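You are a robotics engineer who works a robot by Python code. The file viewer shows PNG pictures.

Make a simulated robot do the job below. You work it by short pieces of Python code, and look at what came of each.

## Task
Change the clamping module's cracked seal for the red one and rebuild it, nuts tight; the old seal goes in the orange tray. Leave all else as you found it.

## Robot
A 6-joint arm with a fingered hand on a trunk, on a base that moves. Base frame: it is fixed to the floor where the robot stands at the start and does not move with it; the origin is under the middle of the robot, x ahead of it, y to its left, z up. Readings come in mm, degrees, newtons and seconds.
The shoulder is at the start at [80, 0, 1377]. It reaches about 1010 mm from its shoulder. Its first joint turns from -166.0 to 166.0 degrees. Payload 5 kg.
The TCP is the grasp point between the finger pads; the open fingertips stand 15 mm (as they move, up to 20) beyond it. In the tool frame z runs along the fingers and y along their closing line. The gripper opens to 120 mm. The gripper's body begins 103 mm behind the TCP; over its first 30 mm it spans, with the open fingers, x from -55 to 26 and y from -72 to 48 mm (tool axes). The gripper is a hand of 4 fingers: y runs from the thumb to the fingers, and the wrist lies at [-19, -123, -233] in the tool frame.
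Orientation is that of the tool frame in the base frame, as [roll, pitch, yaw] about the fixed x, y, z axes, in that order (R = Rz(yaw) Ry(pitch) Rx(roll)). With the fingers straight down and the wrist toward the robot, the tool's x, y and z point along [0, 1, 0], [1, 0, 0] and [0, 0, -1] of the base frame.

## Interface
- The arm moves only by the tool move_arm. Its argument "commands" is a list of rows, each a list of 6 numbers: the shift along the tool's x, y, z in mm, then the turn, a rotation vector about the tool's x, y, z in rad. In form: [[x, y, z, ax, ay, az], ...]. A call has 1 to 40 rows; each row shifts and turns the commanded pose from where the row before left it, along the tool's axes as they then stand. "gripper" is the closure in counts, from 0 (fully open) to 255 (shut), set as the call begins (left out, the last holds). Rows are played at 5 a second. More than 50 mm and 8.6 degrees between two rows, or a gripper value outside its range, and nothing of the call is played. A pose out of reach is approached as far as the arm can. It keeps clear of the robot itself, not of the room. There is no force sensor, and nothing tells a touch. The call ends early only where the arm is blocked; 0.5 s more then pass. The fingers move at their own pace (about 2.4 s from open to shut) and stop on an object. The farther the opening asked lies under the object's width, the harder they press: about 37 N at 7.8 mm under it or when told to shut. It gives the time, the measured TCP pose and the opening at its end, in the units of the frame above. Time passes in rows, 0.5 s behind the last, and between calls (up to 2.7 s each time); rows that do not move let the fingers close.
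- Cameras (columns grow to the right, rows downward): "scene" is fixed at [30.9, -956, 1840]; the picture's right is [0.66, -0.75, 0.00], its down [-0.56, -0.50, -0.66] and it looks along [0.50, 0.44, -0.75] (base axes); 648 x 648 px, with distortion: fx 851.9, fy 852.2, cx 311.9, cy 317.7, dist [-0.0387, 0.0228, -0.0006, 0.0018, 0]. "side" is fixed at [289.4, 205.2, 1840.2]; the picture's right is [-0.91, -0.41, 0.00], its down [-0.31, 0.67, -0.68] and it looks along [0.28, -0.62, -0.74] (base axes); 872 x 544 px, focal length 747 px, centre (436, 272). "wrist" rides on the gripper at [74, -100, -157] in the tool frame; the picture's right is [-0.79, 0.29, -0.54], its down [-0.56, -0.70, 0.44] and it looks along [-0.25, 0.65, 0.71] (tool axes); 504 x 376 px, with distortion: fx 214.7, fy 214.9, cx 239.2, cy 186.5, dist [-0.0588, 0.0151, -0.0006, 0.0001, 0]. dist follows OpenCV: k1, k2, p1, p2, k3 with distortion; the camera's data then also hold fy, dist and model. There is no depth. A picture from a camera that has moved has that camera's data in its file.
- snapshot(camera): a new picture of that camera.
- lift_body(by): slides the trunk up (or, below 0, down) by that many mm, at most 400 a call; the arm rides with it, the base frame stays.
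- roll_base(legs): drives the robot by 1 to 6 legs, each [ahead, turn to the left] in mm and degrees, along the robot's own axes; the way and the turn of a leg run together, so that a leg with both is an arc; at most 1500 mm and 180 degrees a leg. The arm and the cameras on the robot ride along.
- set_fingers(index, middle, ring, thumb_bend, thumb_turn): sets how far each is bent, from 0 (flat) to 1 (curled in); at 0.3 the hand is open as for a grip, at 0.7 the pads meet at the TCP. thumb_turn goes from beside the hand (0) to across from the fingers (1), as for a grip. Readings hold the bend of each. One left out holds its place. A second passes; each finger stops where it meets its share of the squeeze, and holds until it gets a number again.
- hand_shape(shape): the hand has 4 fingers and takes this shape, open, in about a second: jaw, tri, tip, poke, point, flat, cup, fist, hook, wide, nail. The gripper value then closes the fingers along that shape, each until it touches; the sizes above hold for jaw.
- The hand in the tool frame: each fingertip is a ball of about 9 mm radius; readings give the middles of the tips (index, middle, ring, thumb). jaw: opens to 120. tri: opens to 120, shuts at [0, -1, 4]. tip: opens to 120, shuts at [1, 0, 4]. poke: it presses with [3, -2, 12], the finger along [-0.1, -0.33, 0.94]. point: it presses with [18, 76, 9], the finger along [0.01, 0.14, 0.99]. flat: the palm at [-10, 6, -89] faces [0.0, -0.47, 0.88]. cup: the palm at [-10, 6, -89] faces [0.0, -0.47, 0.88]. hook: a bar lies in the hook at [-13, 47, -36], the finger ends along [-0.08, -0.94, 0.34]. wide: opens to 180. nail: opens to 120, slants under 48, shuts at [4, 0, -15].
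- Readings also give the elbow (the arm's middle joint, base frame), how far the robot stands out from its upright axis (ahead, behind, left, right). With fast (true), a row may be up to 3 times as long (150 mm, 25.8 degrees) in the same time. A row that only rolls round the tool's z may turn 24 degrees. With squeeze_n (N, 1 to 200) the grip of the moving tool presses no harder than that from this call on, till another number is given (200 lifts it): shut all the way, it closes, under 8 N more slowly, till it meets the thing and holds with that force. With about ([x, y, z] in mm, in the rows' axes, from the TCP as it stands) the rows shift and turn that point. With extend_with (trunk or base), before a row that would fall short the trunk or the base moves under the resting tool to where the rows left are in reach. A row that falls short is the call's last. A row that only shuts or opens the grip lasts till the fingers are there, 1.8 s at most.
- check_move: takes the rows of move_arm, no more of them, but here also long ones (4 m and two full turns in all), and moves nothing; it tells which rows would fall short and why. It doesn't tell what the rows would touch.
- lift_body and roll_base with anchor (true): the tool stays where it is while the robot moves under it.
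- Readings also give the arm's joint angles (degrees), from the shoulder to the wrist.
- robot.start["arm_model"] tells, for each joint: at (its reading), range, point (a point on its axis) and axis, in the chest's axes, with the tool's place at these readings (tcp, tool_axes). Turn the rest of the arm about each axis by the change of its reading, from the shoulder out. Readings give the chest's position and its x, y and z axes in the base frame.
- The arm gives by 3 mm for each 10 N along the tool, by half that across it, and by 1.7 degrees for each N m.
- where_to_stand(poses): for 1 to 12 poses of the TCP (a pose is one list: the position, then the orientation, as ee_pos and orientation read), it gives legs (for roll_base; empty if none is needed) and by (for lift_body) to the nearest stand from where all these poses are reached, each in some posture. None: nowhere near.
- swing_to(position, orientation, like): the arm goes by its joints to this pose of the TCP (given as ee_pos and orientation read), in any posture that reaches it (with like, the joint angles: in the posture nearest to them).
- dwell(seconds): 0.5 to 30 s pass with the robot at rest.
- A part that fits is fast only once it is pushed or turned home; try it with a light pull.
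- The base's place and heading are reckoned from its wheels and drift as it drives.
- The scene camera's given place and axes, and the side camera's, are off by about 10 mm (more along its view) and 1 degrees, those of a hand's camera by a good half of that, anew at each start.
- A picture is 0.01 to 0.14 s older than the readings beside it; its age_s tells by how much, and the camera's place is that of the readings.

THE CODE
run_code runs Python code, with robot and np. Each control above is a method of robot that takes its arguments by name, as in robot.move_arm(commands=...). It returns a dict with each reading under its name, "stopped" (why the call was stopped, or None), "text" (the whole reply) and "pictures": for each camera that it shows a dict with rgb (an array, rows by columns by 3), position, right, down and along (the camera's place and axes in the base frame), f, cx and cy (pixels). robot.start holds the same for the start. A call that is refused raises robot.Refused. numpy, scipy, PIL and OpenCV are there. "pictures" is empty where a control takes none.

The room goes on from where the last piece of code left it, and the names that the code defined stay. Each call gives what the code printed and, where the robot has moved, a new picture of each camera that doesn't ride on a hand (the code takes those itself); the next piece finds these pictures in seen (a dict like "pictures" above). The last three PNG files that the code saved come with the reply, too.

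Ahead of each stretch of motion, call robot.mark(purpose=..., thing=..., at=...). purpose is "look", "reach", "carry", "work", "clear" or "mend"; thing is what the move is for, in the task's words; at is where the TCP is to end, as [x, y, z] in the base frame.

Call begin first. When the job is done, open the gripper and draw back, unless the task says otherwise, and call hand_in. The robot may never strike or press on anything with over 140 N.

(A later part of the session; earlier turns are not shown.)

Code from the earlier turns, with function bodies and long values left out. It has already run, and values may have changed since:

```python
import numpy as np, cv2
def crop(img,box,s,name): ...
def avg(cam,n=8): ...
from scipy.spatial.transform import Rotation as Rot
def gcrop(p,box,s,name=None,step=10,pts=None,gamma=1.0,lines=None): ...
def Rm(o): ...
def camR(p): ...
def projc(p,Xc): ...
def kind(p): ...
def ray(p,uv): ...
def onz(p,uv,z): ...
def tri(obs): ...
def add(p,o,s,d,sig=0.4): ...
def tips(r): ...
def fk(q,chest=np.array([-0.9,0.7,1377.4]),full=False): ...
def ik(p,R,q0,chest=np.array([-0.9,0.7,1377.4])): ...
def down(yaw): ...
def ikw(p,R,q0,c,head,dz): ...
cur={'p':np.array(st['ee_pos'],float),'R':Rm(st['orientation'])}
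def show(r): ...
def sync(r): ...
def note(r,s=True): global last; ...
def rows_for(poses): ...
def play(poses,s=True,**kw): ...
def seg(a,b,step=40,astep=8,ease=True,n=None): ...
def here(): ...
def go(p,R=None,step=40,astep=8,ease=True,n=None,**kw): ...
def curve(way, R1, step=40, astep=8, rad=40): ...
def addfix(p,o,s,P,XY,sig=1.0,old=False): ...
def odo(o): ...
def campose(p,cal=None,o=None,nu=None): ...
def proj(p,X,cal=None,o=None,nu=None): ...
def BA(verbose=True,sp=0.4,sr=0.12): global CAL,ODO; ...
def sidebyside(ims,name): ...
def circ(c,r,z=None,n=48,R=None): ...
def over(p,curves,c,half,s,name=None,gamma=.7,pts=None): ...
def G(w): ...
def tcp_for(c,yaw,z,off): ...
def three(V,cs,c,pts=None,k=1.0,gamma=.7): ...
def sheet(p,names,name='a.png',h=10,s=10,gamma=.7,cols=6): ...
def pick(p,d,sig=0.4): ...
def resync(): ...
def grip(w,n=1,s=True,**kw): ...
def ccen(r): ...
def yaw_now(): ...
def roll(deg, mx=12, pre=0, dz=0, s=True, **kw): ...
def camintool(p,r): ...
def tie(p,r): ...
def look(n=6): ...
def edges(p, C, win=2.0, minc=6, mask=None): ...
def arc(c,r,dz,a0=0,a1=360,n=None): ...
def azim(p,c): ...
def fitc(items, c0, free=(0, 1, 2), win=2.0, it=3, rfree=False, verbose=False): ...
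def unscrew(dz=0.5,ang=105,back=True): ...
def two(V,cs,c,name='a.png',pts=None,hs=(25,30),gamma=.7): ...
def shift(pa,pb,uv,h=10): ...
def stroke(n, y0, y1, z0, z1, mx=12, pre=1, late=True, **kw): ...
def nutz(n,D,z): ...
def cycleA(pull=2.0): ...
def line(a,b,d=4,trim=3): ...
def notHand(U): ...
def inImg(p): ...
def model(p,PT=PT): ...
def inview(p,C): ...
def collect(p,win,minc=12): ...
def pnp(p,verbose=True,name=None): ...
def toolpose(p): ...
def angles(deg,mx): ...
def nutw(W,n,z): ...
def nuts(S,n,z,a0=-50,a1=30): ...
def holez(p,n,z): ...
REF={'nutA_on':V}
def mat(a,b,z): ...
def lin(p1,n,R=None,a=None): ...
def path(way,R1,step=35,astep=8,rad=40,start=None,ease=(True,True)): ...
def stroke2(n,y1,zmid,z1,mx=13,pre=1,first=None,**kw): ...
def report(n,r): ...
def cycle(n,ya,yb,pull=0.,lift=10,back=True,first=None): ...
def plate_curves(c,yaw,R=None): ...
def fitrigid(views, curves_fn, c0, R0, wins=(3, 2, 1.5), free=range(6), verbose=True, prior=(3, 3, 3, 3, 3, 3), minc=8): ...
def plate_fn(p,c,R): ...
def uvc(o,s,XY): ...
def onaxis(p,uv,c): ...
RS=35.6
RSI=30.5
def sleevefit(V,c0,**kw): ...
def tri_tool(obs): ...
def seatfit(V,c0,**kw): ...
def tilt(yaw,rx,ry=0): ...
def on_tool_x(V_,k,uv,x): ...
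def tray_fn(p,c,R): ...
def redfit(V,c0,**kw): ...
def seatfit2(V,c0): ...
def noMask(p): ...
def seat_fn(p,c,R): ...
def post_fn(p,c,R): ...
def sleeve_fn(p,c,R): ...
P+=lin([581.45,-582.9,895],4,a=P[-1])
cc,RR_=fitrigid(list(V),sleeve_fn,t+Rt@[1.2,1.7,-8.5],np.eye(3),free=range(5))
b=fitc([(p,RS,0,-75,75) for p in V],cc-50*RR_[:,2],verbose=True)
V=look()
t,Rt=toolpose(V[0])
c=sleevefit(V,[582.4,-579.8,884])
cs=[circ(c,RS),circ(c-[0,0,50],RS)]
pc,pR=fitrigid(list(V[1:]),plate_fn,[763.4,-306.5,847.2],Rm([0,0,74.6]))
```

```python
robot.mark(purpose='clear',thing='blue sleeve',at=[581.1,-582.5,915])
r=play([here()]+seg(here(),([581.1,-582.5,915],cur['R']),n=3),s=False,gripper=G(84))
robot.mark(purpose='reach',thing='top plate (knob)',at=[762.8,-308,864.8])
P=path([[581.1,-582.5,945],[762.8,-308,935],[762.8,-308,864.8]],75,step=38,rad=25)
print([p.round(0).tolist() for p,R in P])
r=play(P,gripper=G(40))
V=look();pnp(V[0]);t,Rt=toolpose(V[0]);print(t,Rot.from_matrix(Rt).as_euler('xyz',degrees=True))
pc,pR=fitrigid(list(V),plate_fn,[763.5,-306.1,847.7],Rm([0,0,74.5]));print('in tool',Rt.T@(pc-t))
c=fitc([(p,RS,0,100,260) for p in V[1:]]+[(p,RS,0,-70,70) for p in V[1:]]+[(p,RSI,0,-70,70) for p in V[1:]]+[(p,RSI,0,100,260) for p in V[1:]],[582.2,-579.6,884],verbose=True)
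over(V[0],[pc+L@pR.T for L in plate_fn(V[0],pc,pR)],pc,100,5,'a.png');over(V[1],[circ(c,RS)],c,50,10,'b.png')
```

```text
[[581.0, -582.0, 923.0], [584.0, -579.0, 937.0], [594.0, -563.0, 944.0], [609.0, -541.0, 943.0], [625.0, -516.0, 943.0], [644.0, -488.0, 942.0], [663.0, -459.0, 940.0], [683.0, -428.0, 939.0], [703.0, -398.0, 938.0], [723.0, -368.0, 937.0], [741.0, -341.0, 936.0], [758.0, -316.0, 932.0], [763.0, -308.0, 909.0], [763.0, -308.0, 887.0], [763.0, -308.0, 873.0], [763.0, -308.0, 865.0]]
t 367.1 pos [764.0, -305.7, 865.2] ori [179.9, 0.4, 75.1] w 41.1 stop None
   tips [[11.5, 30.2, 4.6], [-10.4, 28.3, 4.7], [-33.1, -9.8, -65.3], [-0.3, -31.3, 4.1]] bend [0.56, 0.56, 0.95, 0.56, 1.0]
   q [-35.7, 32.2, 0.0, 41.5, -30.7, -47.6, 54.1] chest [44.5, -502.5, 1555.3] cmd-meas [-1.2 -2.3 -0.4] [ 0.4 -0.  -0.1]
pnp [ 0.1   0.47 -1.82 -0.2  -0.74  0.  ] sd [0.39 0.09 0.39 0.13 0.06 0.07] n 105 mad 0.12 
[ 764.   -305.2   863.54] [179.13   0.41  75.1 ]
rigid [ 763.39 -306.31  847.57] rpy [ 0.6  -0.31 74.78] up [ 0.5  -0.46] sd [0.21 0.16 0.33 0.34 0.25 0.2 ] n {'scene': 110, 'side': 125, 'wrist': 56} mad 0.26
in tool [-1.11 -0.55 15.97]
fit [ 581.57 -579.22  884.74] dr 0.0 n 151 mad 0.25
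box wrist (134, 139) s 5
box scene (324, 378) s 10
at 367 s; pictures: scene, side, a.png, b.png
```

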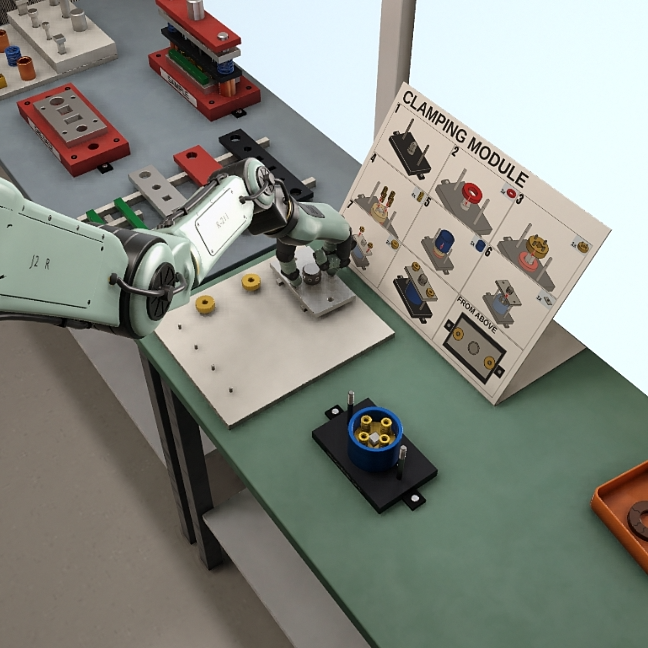

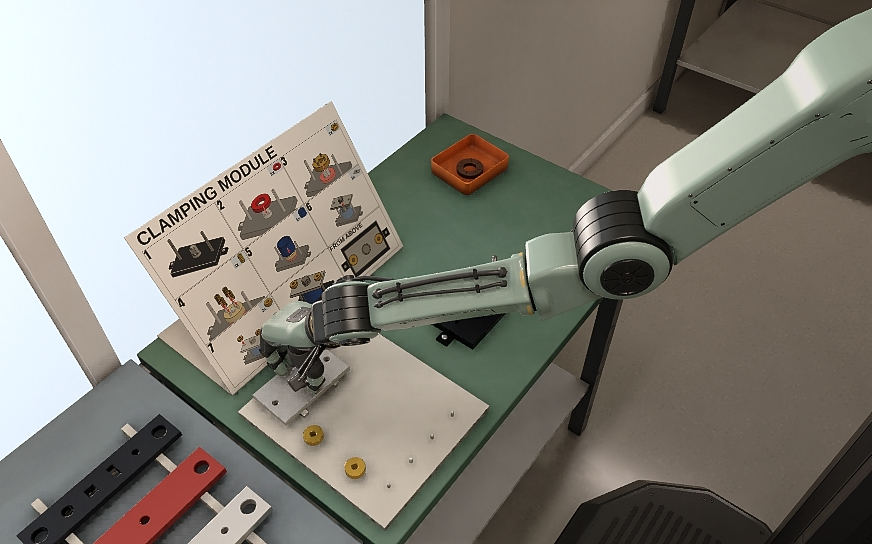

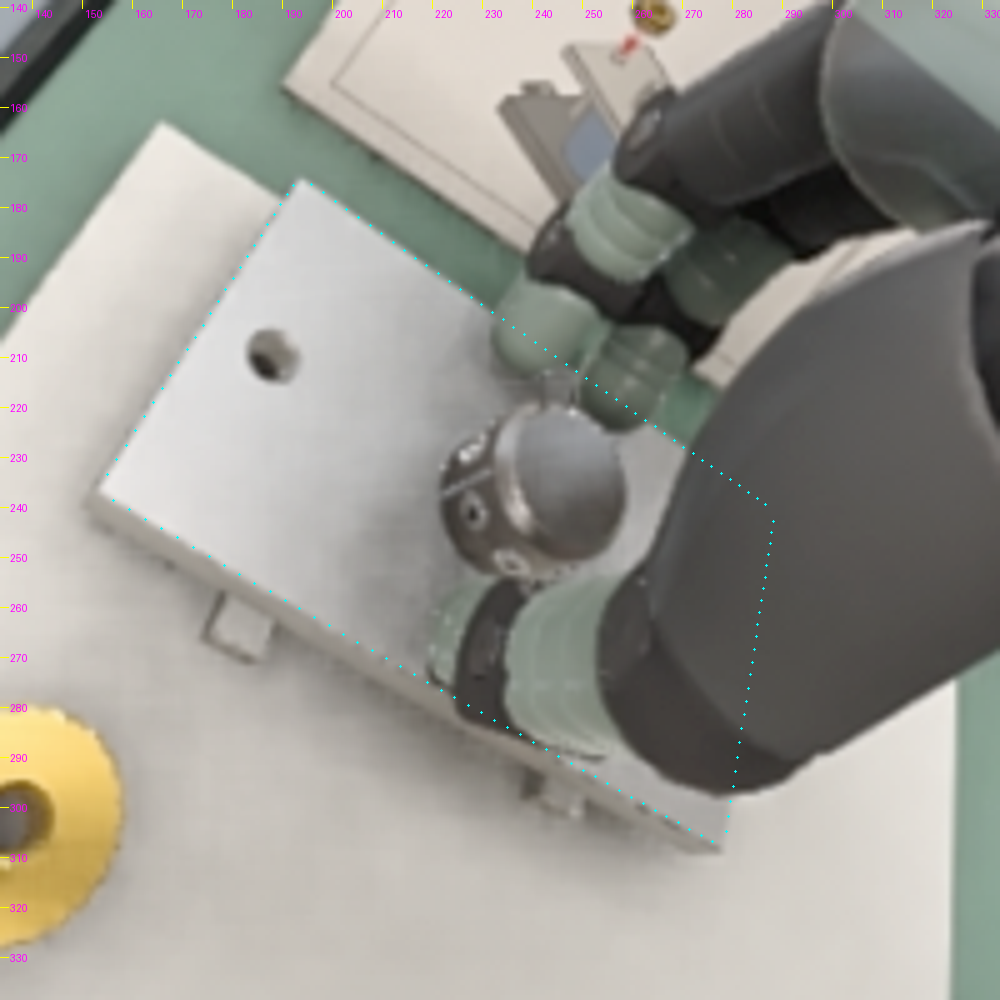

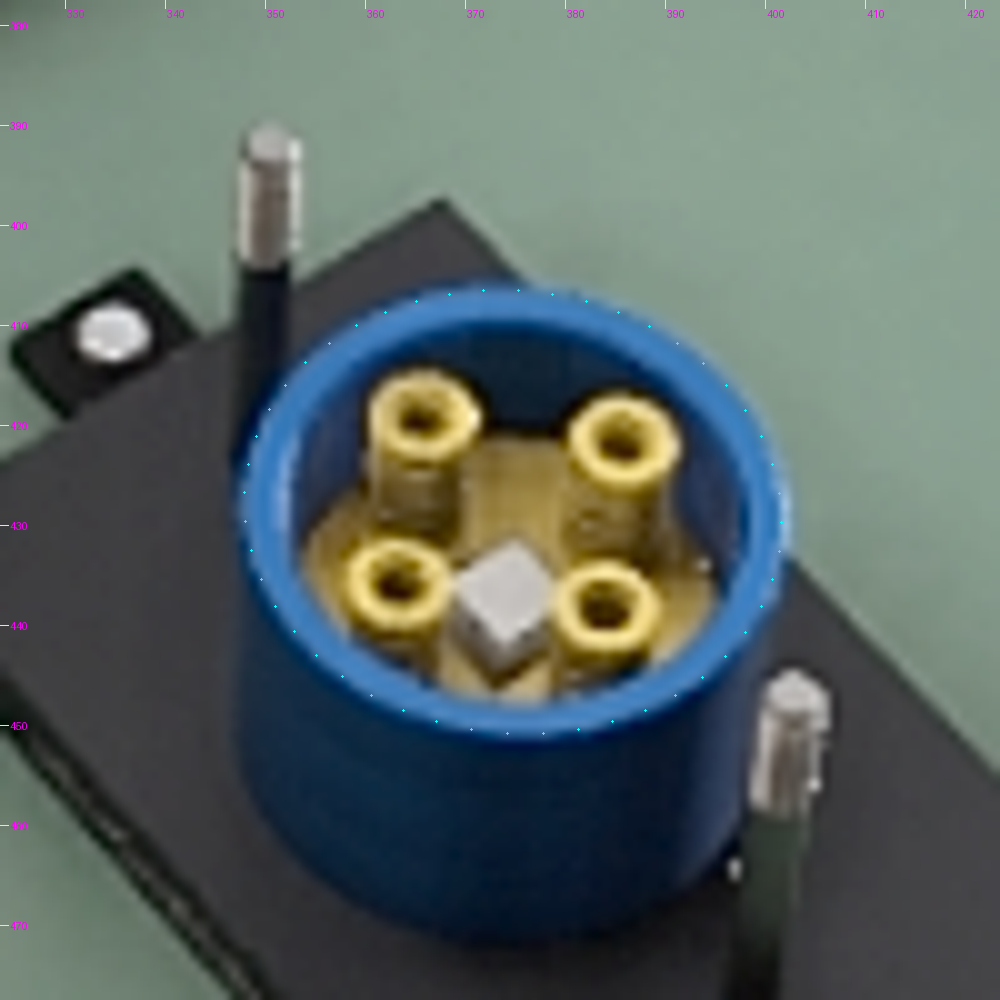

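```python
REF['plate_open2']=V
o=REF['open_scene']
sidebyside([gcrop(o,(330,385,420,475),7,gamma=.7),gcrop(V[1],(330,385,420,475),7,gamma=.7)],'b.png')
r=play(lin([762.5,-308.8,865.0],1)*5,gripper=G(8),squeeze_n=28)
V=look();pnp(V[0]);t,Rt=toolpose(V[0]);print(t,Rot.from_matrix(Rt).as_euler('xyz',degrees=True))
pc,pR=fitrigid(list(V),plate_fn,[763.5,-306.1,847.7],Rm([0,0,74.5]));print('in tool',Rt.T@(pc-t),ccen(r))
REF['plate_grip2']=V
over(V[0],[pc+L@pR.T for L in plate_fn(V[0],pc,pR)],pc,100,5,'a.png')
```

```text
t 369.1 pos [762.8, -306.2, 864.7] ori [180.0, 0.3, 74.8] w 22.3 stop None
   tips [[11.6, 18.2, 4.7], [-12.2, 17.8, 2.9], [-32.9, -6.5, -76.5], [1.1, -20.4, 3.4]] bend [0.64, 0.65, 1.0, 0.61, 1.0]
   q [-35.8, 32.1, 0.0, 41.5, -31.0, -47.8, 54.8] chest [44.2, -502.1, 1555.3] cmd-meas [-0.3 -2.6  0.3] [ 0.3 -0.1  0.2]
pnp [ 1.21  0.15 -2.2  -0.01 -0.12 -0.12] sd [0.35 0.09 0.34 0.11 0.04 0.06] n 107 mad 0.06 
[ 763.97 -306.07  862.52] [179.88   0.28  74.68]
rigid [ 765.32 -307.36  846.7 ] rpy [ 0.71  0.27 74.08] up [0.75 0.07] sd [0.17 0.14 0.3  0.28 0.21 0.17] n {'scene': 114, 'side': 123, 'wrist': 57} mad 0.13
in tool [-0.81  1.61 15.83] (array([-0.01,  0.63]), np.float64(21.05869582779051))
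box wrist (135, 137) s 5
at 369 s; pictures: scene, side, b.png, a.png
```

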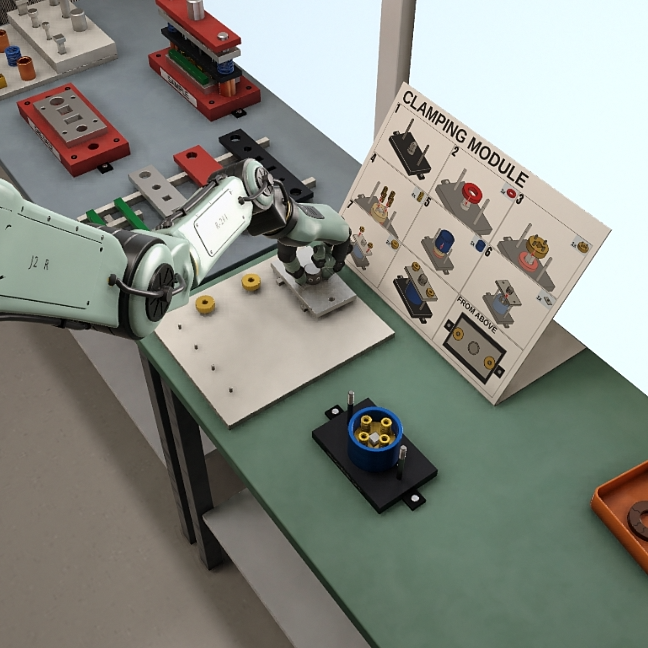

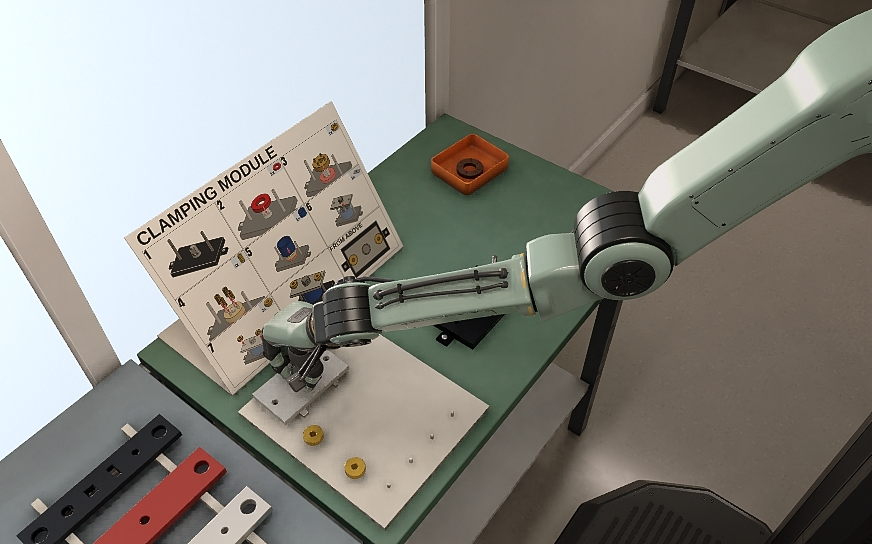

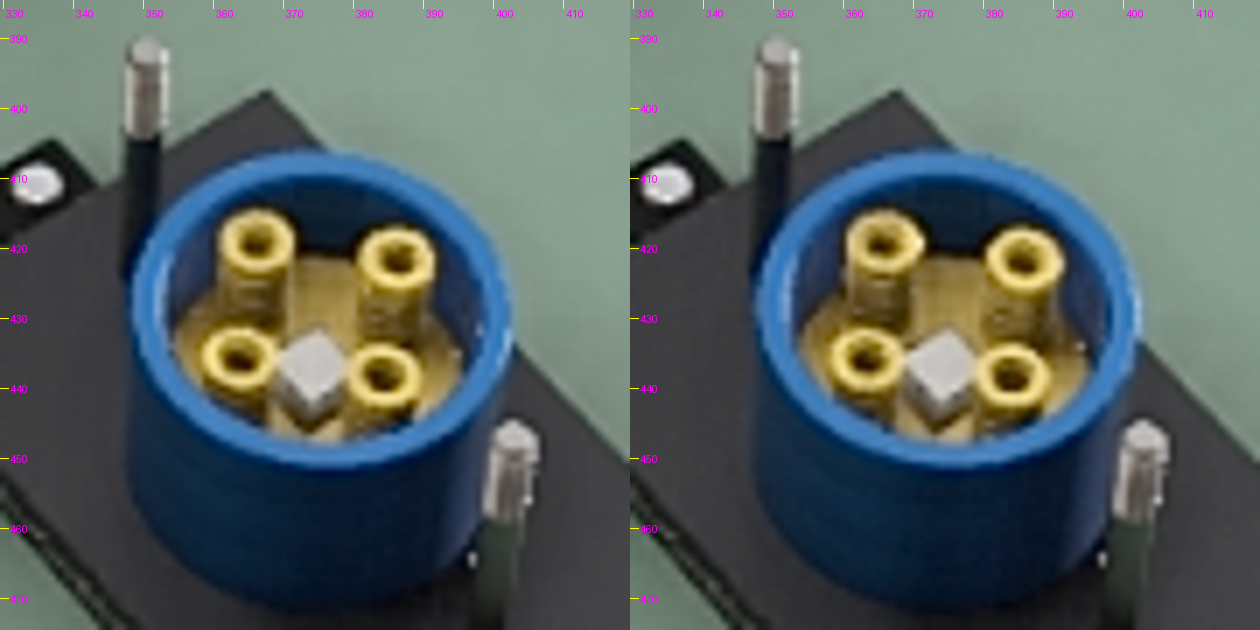

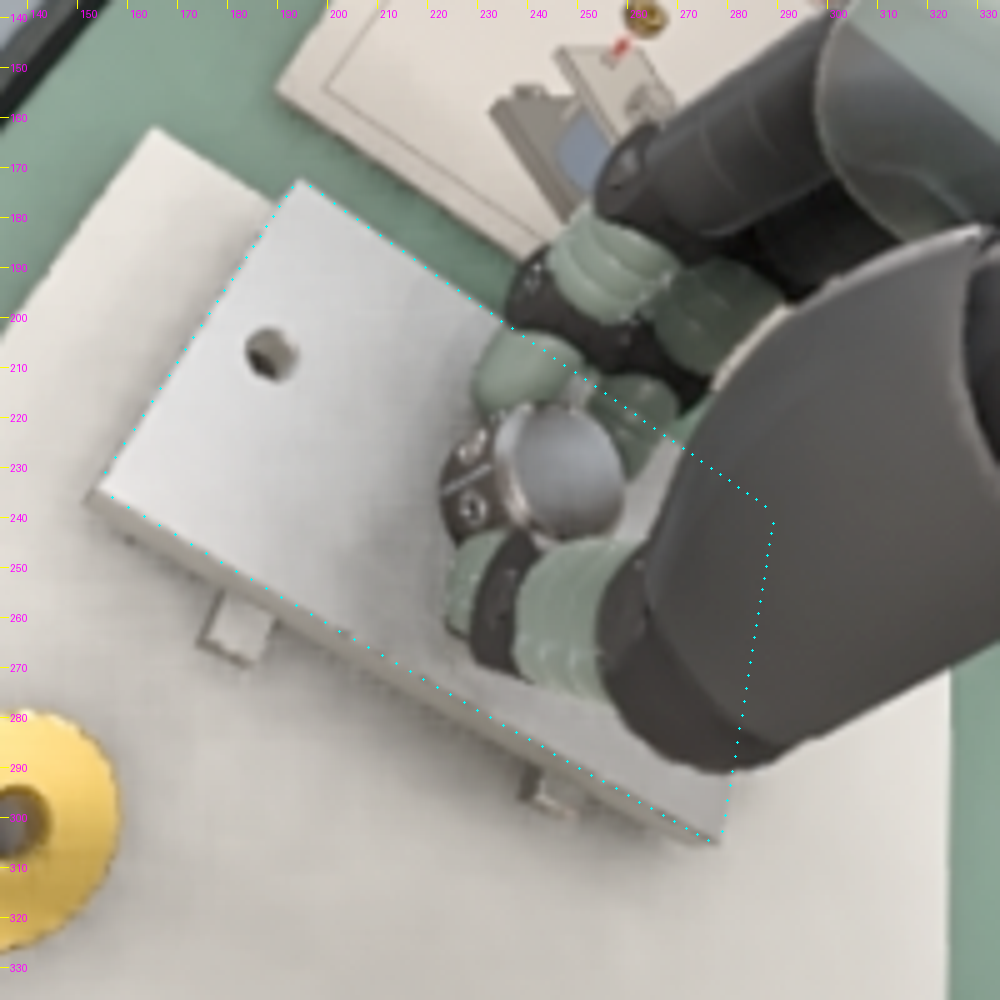

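```python
robot.mark(purpose='carry',thing='top plate',at=[581.3,-581.2,911.5])
P=path([[762.5,-308.8,960],[581.3,-581.2,965],[581.3,-581.2,939]],78.4,step=32,rad=40)
print([p.round(0).tolist() for p,R in P])
r=play(P)
V=look();pnp(V[0]);t,Rt=toolpose(V[0]);print(t,Rot.from_matrix(Rt).as_euler('xyz',degrees=True))
pc,pR=fitrigid(list(V),plate_fn,t+Rt@[-.8,1.6,16],Rm([0,0,77.5]));print('in tool',Rt.T@(pc-t),ccen(r))
REF['plate_over']=V
holes=[pc+pR@[u,0,0] for u in (54,-54)];print(holes)
three(V,[pc+L@pR.T for L in plate_fn(V[0],pc,pR)]+[circ(h,5.25) for h in holes],pc,k=1.6)
```

```text
[[762.0, -309.0, 871.0], [762.0, -309.0, 881.0], [762.0, -309.0, 896.0], [762.0, -309.0, 915.0], [761.0, -311.0, 937.0], [753.0, -323.0, 956.0], [738.0, -345.0, 961.0], [723.0, -369.0, 961.0], [706.0, -393.0, 962.0], [690.0, -418.0, 962.0], [673.0, -443.0, 962.0], [657.0, -468.0, 963.0], [641.0, -492.0, 963.0], [626.0, -514.0, 964.0], [612.0, -534.0, 964.0], [600.0, -553.0, 964.0], [590.0, -568.0, 963.0], [583.0, -578.0, 955.0], [582.0, -581.0, 945.0], [581.0, -581.0, 939.0]]
t 373.6 pos [581.5, -579.2, 939.1] ori [-180.0, 0.3, 78.1] w 21.2 stop None
   tips [[11.6, 18.2, 4.7], [-12.0, 19.1, 4.4], [-33.5, -5.0, -77.8], [0.6, -20.2, 2.8]] bend [0.64, 0.64, 1.0, 0.62, 1.0]
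   q [-3.0, -5.8, 0.0, 106.9, -2.2, -64.1, 3.1] chest [45.2, -500.1, 1555.0] cmd-meas [-0.2 -2.  -0.1] [ 0.3 -0.1  0.3]
pnp [-1.01 -0.12 -1.36  0.   -0.09 -0.22] sd [0.11 0.16 0.36 0.05 0.07 0.04] n 208 mad 0.01 
[ 580.43 -579.36  937.76] [179.92   0.28  77.88]
rigid [ 582.04 -580.96  920.84] rpy [ 2.16  0.14 79.02] up [ 2.14 -0.28] sd [0.16 0.12 0.26 0.24 0.22 0.15] n {'scene': 115, 'side': 108, 'wrist': 57} mad 0.17
in tool [-1.15  1.89 16.92] (array([-0.87,  1.  ]), np.float64(21.248657857884325))
[array([ 592.33, -527.95,  920.71]), array([ 571.76, -633.98,  920.97])]
box scene (297, 332) s 6.25
box side (412, 204) s 7.8125
box wrist (134, 137) s 5.0
at 374 s; pictures: scene, side, a.png, b.png, c.png
```

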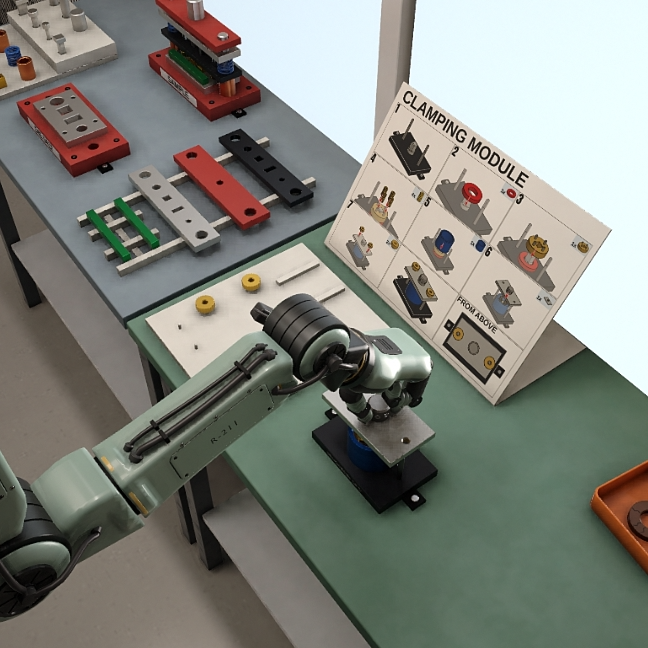

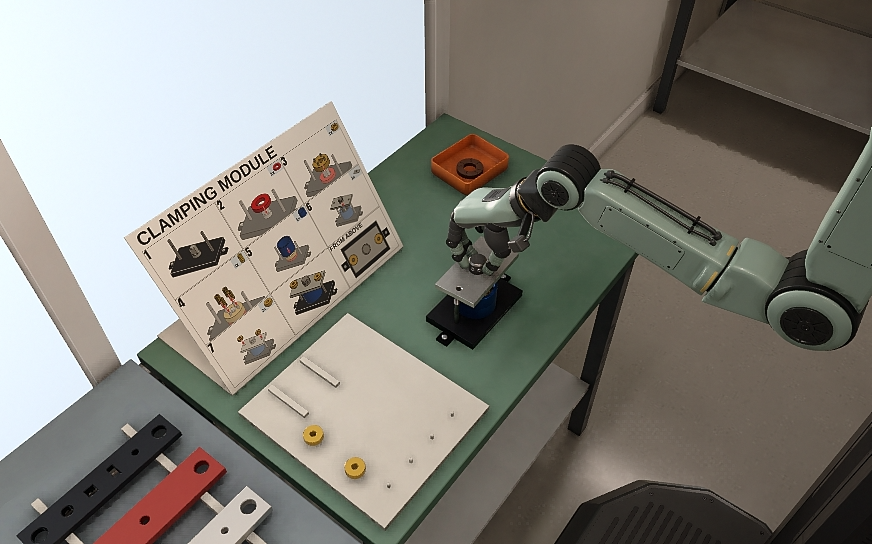

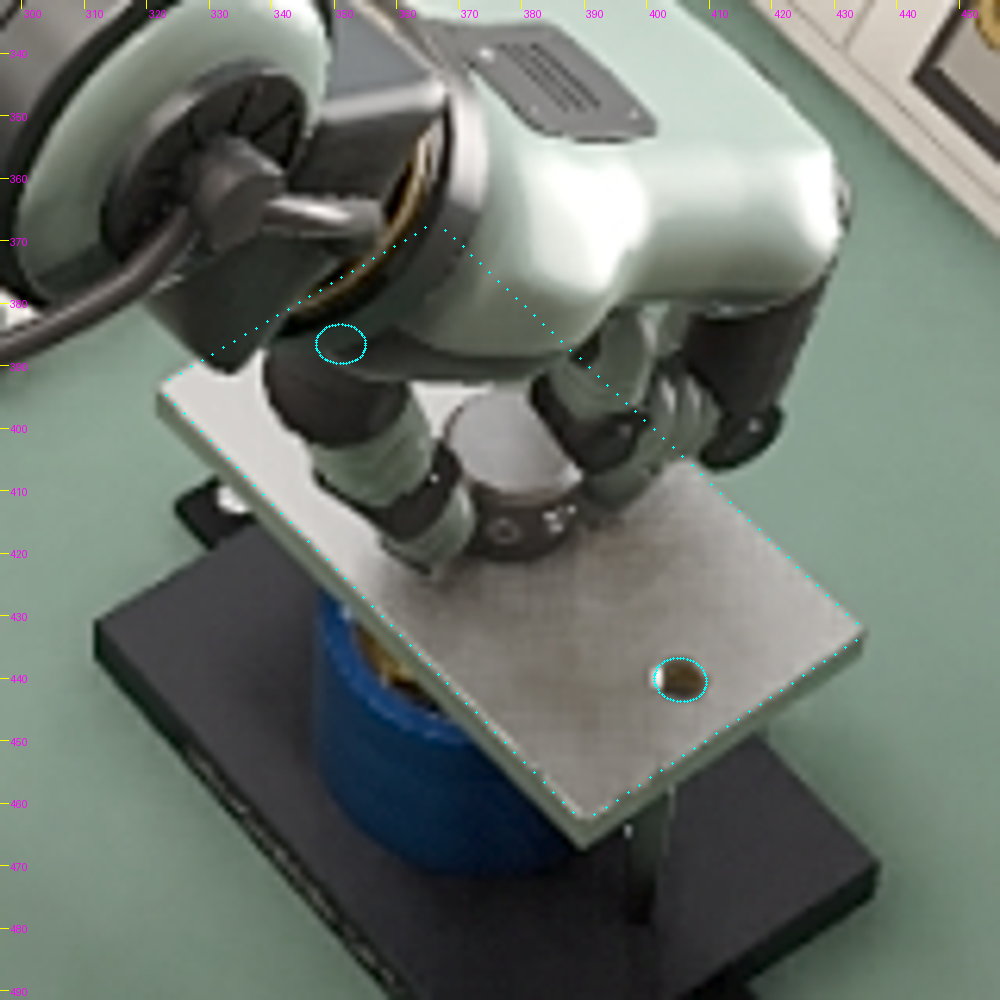

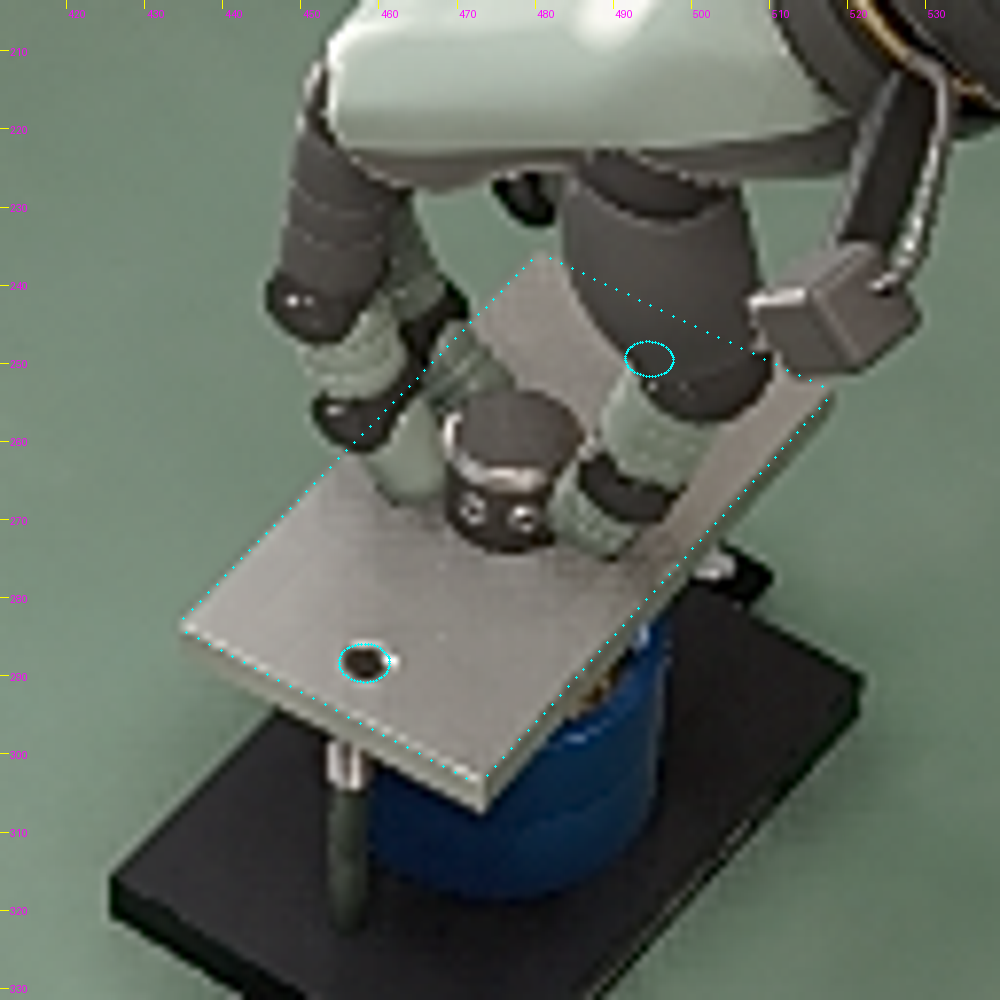

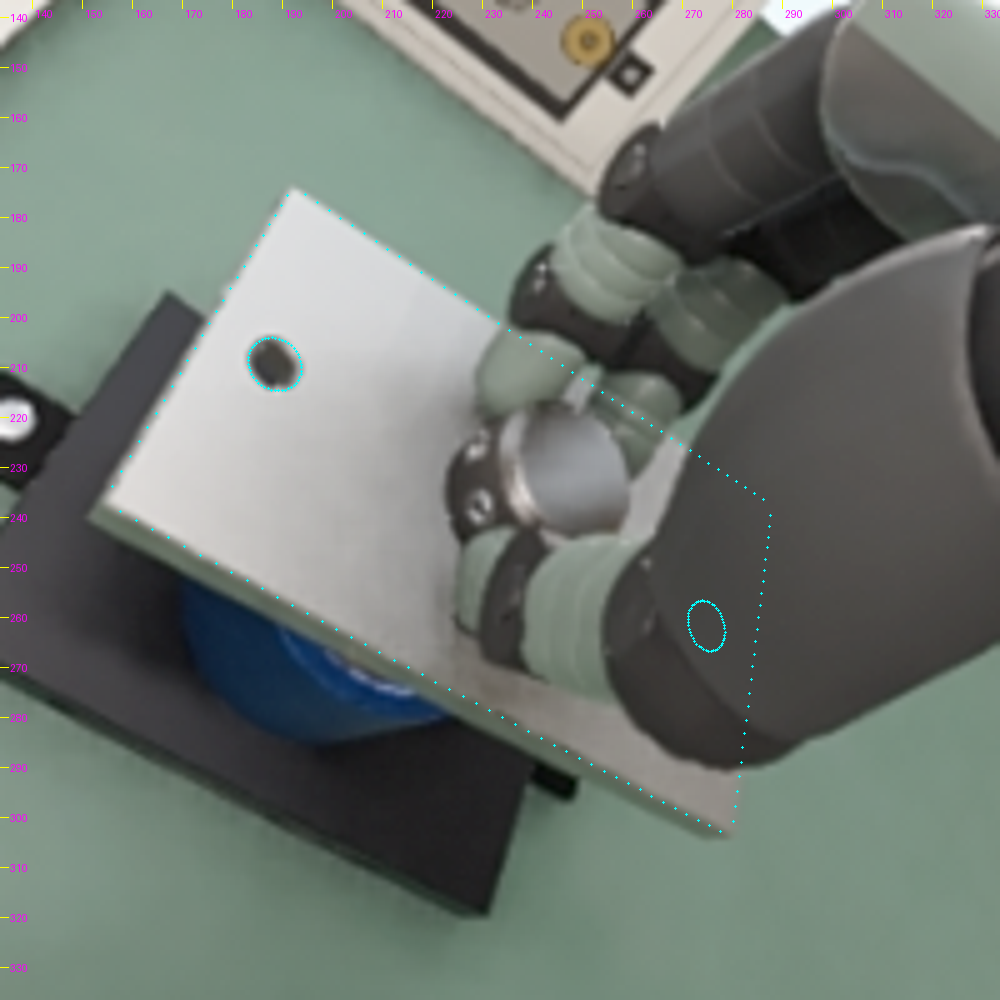

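```python
for k in ('plate_open','plate_on'):
    fitrigid(list(REF[k]),plate_fn,[582,-579.7,894.5],Rm([0,0,77.5]))
fitrigid(list(REF['plate_up']),plate_fn,[582,-580,931],Rm([0,0,77.5]))
def correct(pc,pR,t,cstar,Rstar):
    D=Rstar@pR.T
    return cur['p']+(np.array(cstar)-(t+D@(pc-t))),D@cur['R']
p1,R1=correct(pc,pR,t,[582.2,-579.65,919.6],Rm([1.1,0.1,77.45]))
print(p1,Rot.from_matrix(R1).as_euler('xyz',degrees=True))
r=play(lin(p1,2,R1))
V=look();pnp(V[0]);t,Rt=toolpose(V[0]);print(t,Rot.from_matrix(Rt).as_euler('xyz',degrees=True))
pc,pR=fitrigid(list(V),plate_fn,t+Rt@[-1.1,1.9,16.9],Rm([1,0,77.5]));print('in tool',Rt.T@(pc-t),ccen(r))
holes=[pc+pR@[u,0,-10] for u in (54,-54)];print(holes)
```

```text
rigid [ 582.44 -579.81  893.83] rpy [ 0.49  0.05 77.11] up [ 0.49 -0.06] sd [0.15 0.13 0.26 0.27 0.24 0.16] n {'scene': 110, 'side': 108, 'wrist': 57} mad 0.14
rigid [ 582.65 -579.68  893.65] rpy [ 0.59 -0.39 77.11] up [ 0.49 -0.51] sd [0.17 0.17 0.27 0.34 0.22 0.2 ] n {'scene': 106, 'side': 109, 'wrist': 59} mad 0.14
rigid [ 582.67 -580.87  930.37] rpy [ 1.51  0.74 76.04] up [1.64 0.36] sd [0.17 0.11 0.29 0.25 0.21 0.16] n {'scene': 114, 'side': 113, 'wrist': 58} mad 0.13
[ 581.19 -579.79  937.72] [178.94  -0.05  76.83]
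t 374.4 pos [580.2, -576.5, 938.5] ori [179.0, 0.0, 76.6] w 21.1 stop None
   tips [[11.6, 18.2, 4.7], [-12.0, 19.1, 4.4], [-33.5, -5.0, -77.8], [0.6, -20.2, 2.8]] bend [0.64, 0.64, 1.0, 0.62, 1.0]
   q [-3.8, -6.6, 0.0, 107.0, -3.6, -62.6, 5.7] chest [45.0, -499.9, 1555.0] cmd-meas [ 1.  -3.3 -0.8] [ 0.  -0.1  0.2]
pnp [-0.13 -0.91 -1.78 -0.05 -0.1  -0.17] sd [0.11 0.16 0.44 0.05 0.08 0.03] n 206 mad 0.01 
[ 580.02 -577.43  936.75] [178.89   0.03  76.43]
rigid [ 581.77 -579.02  919.65] rpy [ 0.89 -0.52 77.91] up [ 0.76 -0.7 ] sd [0.17 0.13 0.28 0.26 0.23 0.16] n {'scene': 120, 'side': 111, 'wrist': 58} mad 0.23
in tool [-1.12  1.74 17.14] (array([-0.87,  1.  ]), np.float64(21.248657857884325))
[array([ 592.95, -526.1 ,  910.14]), array([ 570.33, -631.69,  909.16])]
at 374 s; pictures: scene, side
```

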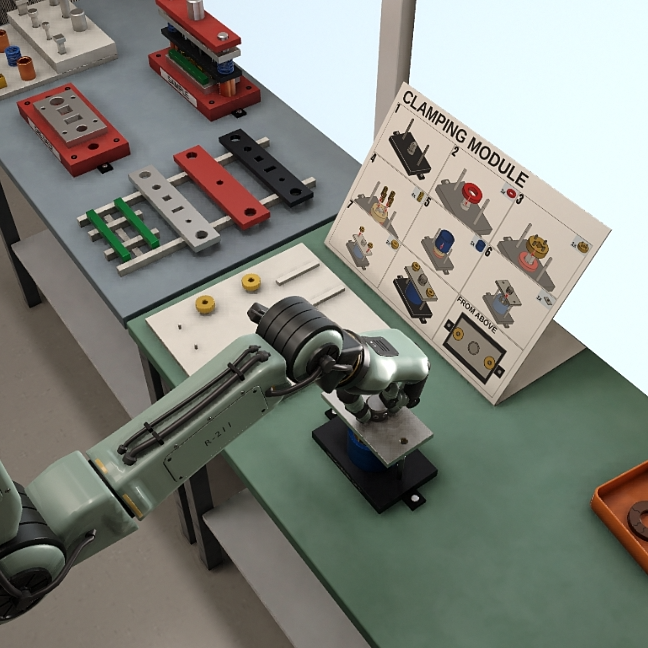

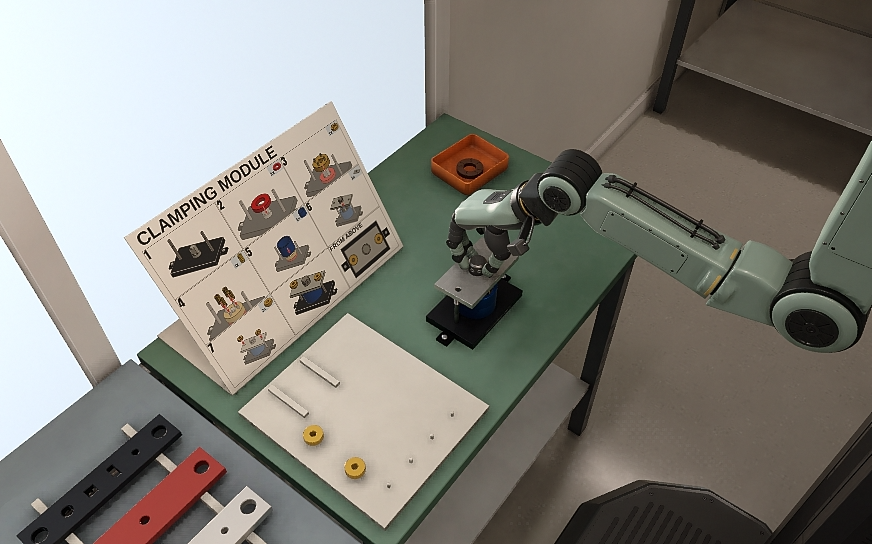

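```python
R1=Rm([0,0,-0.35])@cur['R'];p1=cur['p']+[.45,-.8,-.6]
P=lin(p1,1,R1);P+=lin(p1-[0,0,8.5],4,a=P[-1])
r=play(P)
V=look();pnp(V[0]);t,Rt=toolpose(V[0]);print(t,Rot.from_matrix(Rt).as_euler('xyz',degrees=True))
pc,pR=fitrigid(list(V),plate_fn,t+Rt@[-1.1,1.9,16.9],Rm([1,0,77.5]));print('in tool',Rt.T@(pc-t),ccen(r))
holes=[pc+pR@[u,0,0] for u in (54,-54)];print(holes)
three(V,[pc+L@pR.T for L in plate_fn(V[0],pc,pR)],pc,k=1.6)
```

```text
t 375.7 pos [582.5, -577.8, 930.0] ori [179.1, 0.0, 76.6] w 21.1 stop None
   tips [[11.6, 18.2, 4.7], [-12.0, 19.1, 4.4], [-33.5, -5.0, -77.8], [0.6, -20.2, 2.8]] bend [0.64, 0.64, 1.0, 0.62, 1.0]
   q [-3.7, -6.4, 0.0, 105.5, -3.6, -61.3, 5.7] chest [44.8, -499.8, 1555.0] cmd-meas [-0.9 -2.8 -1.4] [ 0.  -0.2 -0.1]
pnp [-1.08 -0.33 -0.63 -0.07 -0.13 -0.15] sd [0.11 0.16 0.37 0.05 0.07 0.04] n 205 mad 0.01 
[ 581.36 -578.15  929.4 ] [178.96   0.04  76.45]
rigid [ 582.95 -579.99  912.37] rpy [ 1.03  1.04 77.46] up [1.23 0.79] sd [0.17 0.18 0.29 0.31 0.22 0.18] n {'scene': 117, 'side': 107, 'wrist': 57} mad 0.16
in tool [-1.41  1.66 17.06] (array([-0.87,  1.  ]), np.float64(21.248657857884325))
[array([ 594.67, -527.29,  911.39]), array([ 571.23, -632.69,  913.36])]
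box scene (297, 335) s 6.25
box side (411, 208) s 7.8125
box wrist (134, 137) s 5.0
at 376 s; pictures: scene, side, a.png, b.png, c.png
```

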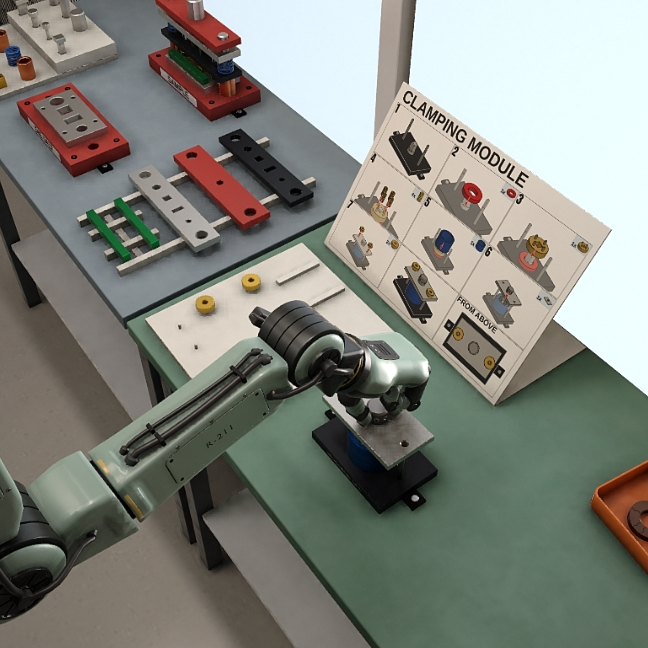

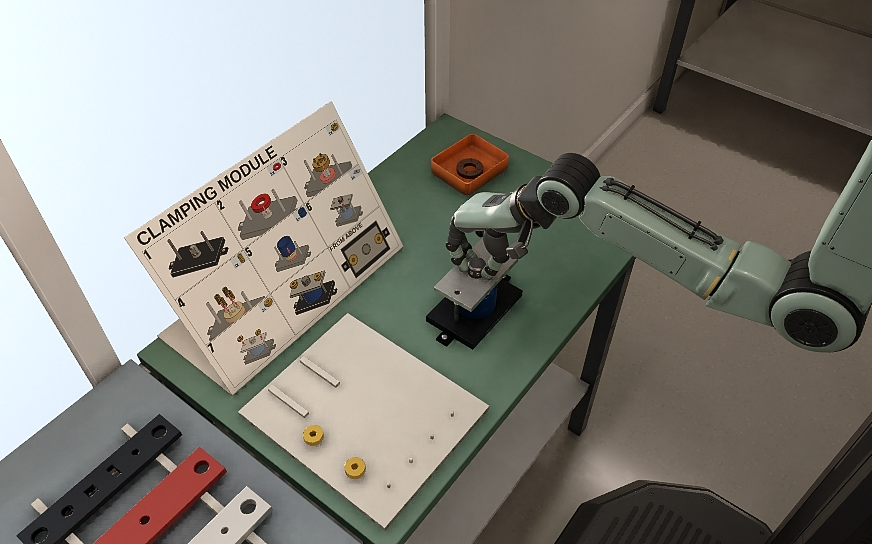

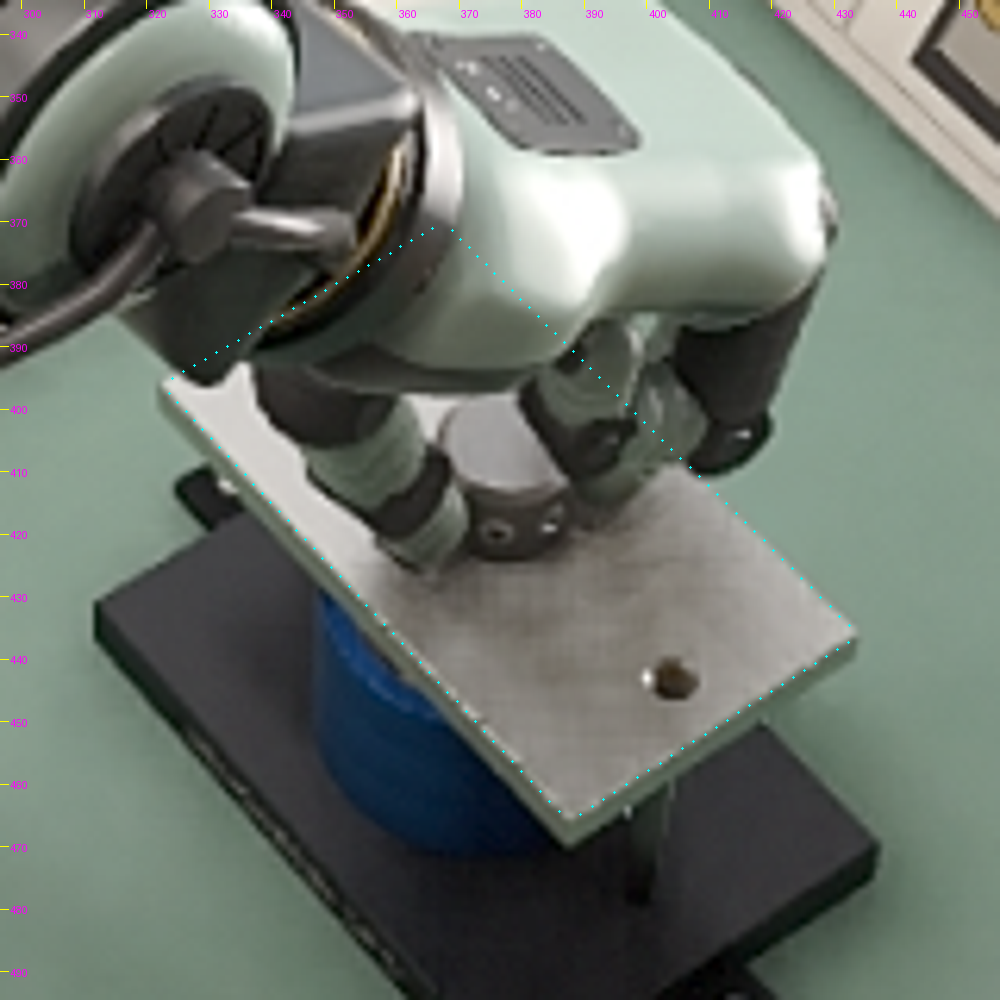

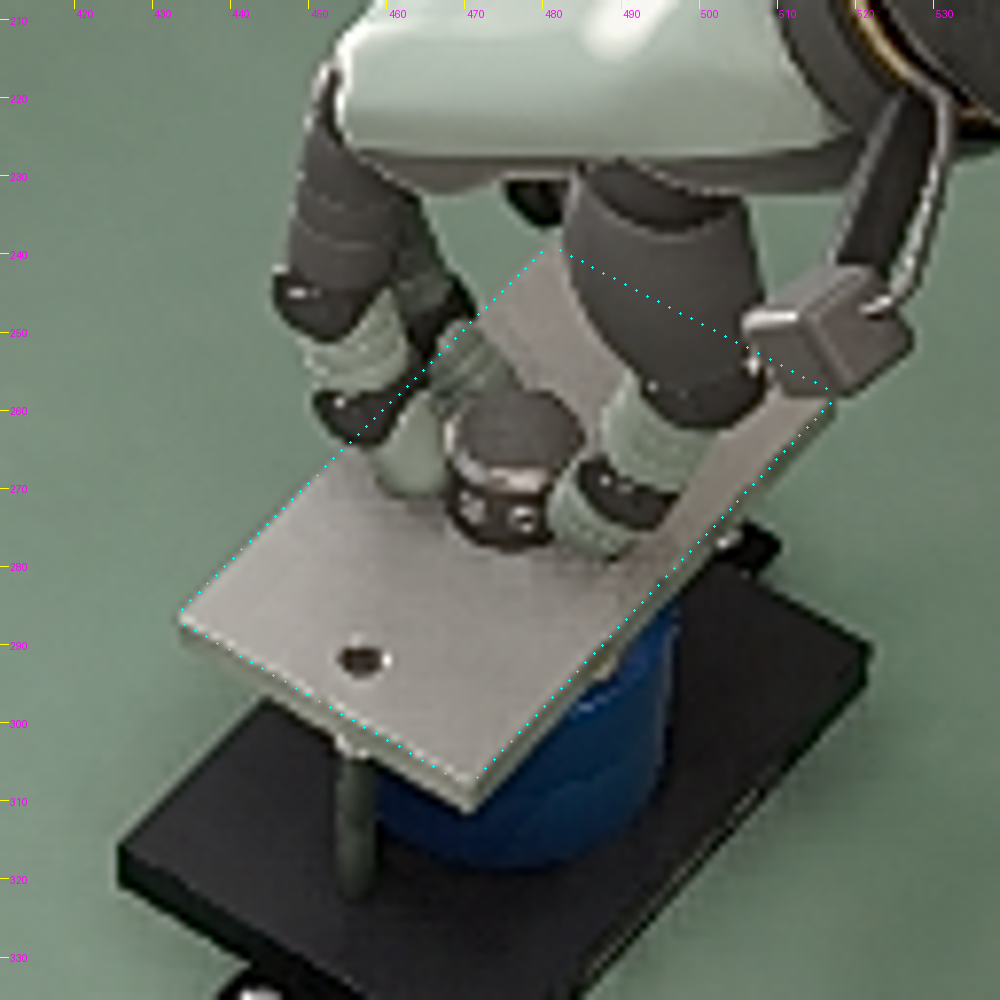

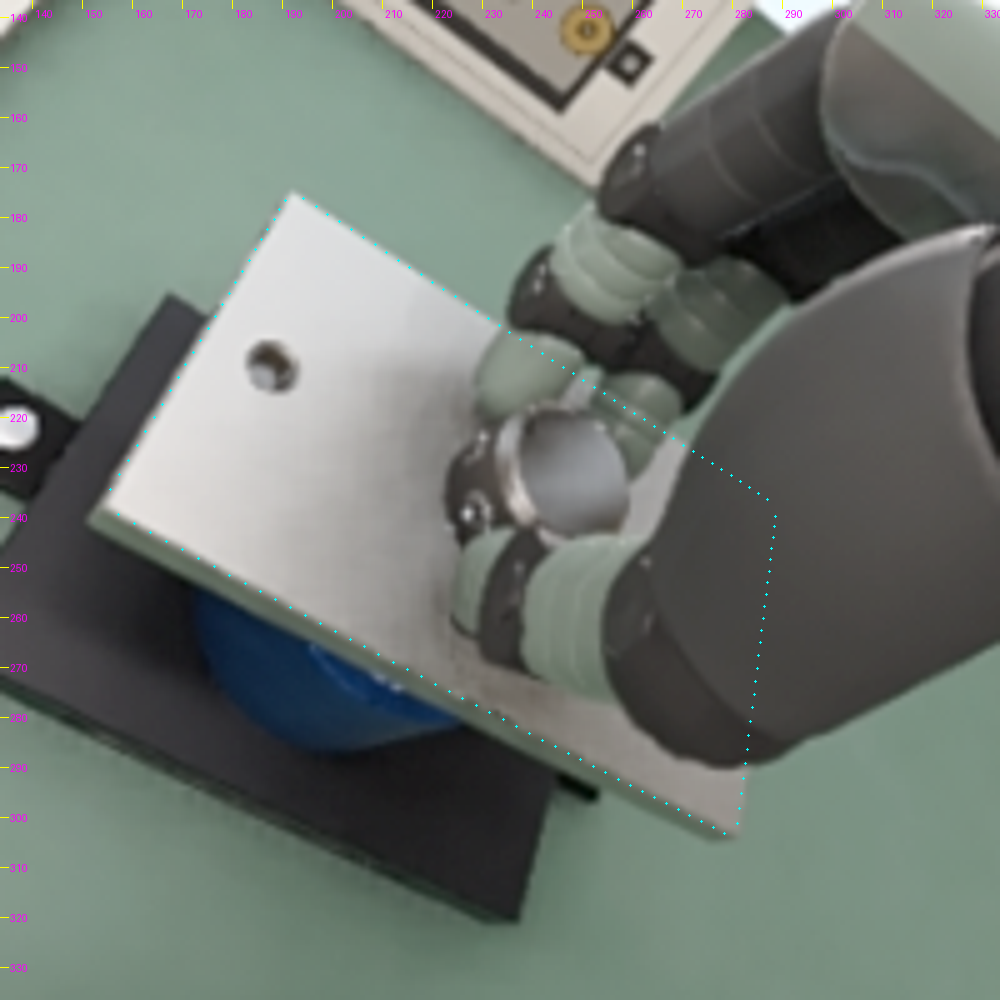

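```python
p1=cur['p']+[-.55,.15,0];p1[2]=911.0
r=go(p1,n=6)
V=look();pnp(V[0]);t,Rt=toolpose(V[0]);print(cur['p'],t,Rot.from_matrix(Rt).as_euler('xyz',degrees=True))
pc,pR=fitrigid(list(V),plate_fn,t+Rt@[-1.1,1.9,16.9],Rm([1,0,77.5]));print('in tool',Rt.T@(pc-t),ccen(r))
REF['plate_back']=V
three(V,[pc+L@pR.T for L in plate_fn(V[0],pc,pR)],pc,k=1.6)
```

```text
t 377.1 pos [581.0, -578.0, 912.6] ori [179.0, 0.0, 76.6] w 21.1 stop None
   tips [[11.6, 18.2, 4.7], [-12.0, 19.1, 4.4], [-33.5, -5.0, -77.8], [0.6, -20.2, 2.8]] bend [0.64, 0.64, 1.0, 0.62, 1.0]
   q [-3.7, -6.6, 0.0, 102.7, -3.7, -58.2, 5.9] chest [45.0, -500.1, 1555.0] cmd-meas [ 0.1 -2.4 -1.6] [ 0.  -0.1 -0.1]
pnp [-0.43 -0.36 -1.67 -0.05 -0.11 -0.2 ] sd [0.12 0.17 0.33 0.07 0.07 0.05] n 195 mad 0.1 
[ 581.09 -580.44  911.  ] [ 580.51 -578.39  910.96] [178.88   0.02  76.4 ]
rigid [ 583.86 -580.4   889.92] rpy [ 0.01  2.61 76.45] up [0.62 2.53] sd [0.19 0.15 0.38 0.3  0.31 0.16] n {'scene': 116, 'side': 89, 'wrist': 59} mad 0.23
in tool [-1.16  3.31 21.11] (array([-0.87,  1.  ]), np.float64(21.248657857884325))
box scene (296, 345) s 6.25
box side (410, 216) s 7.8125
box wrist (133, 137) s 5.0
at 377 s; pictures: scene, side, a.png, b.png, c.png
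```

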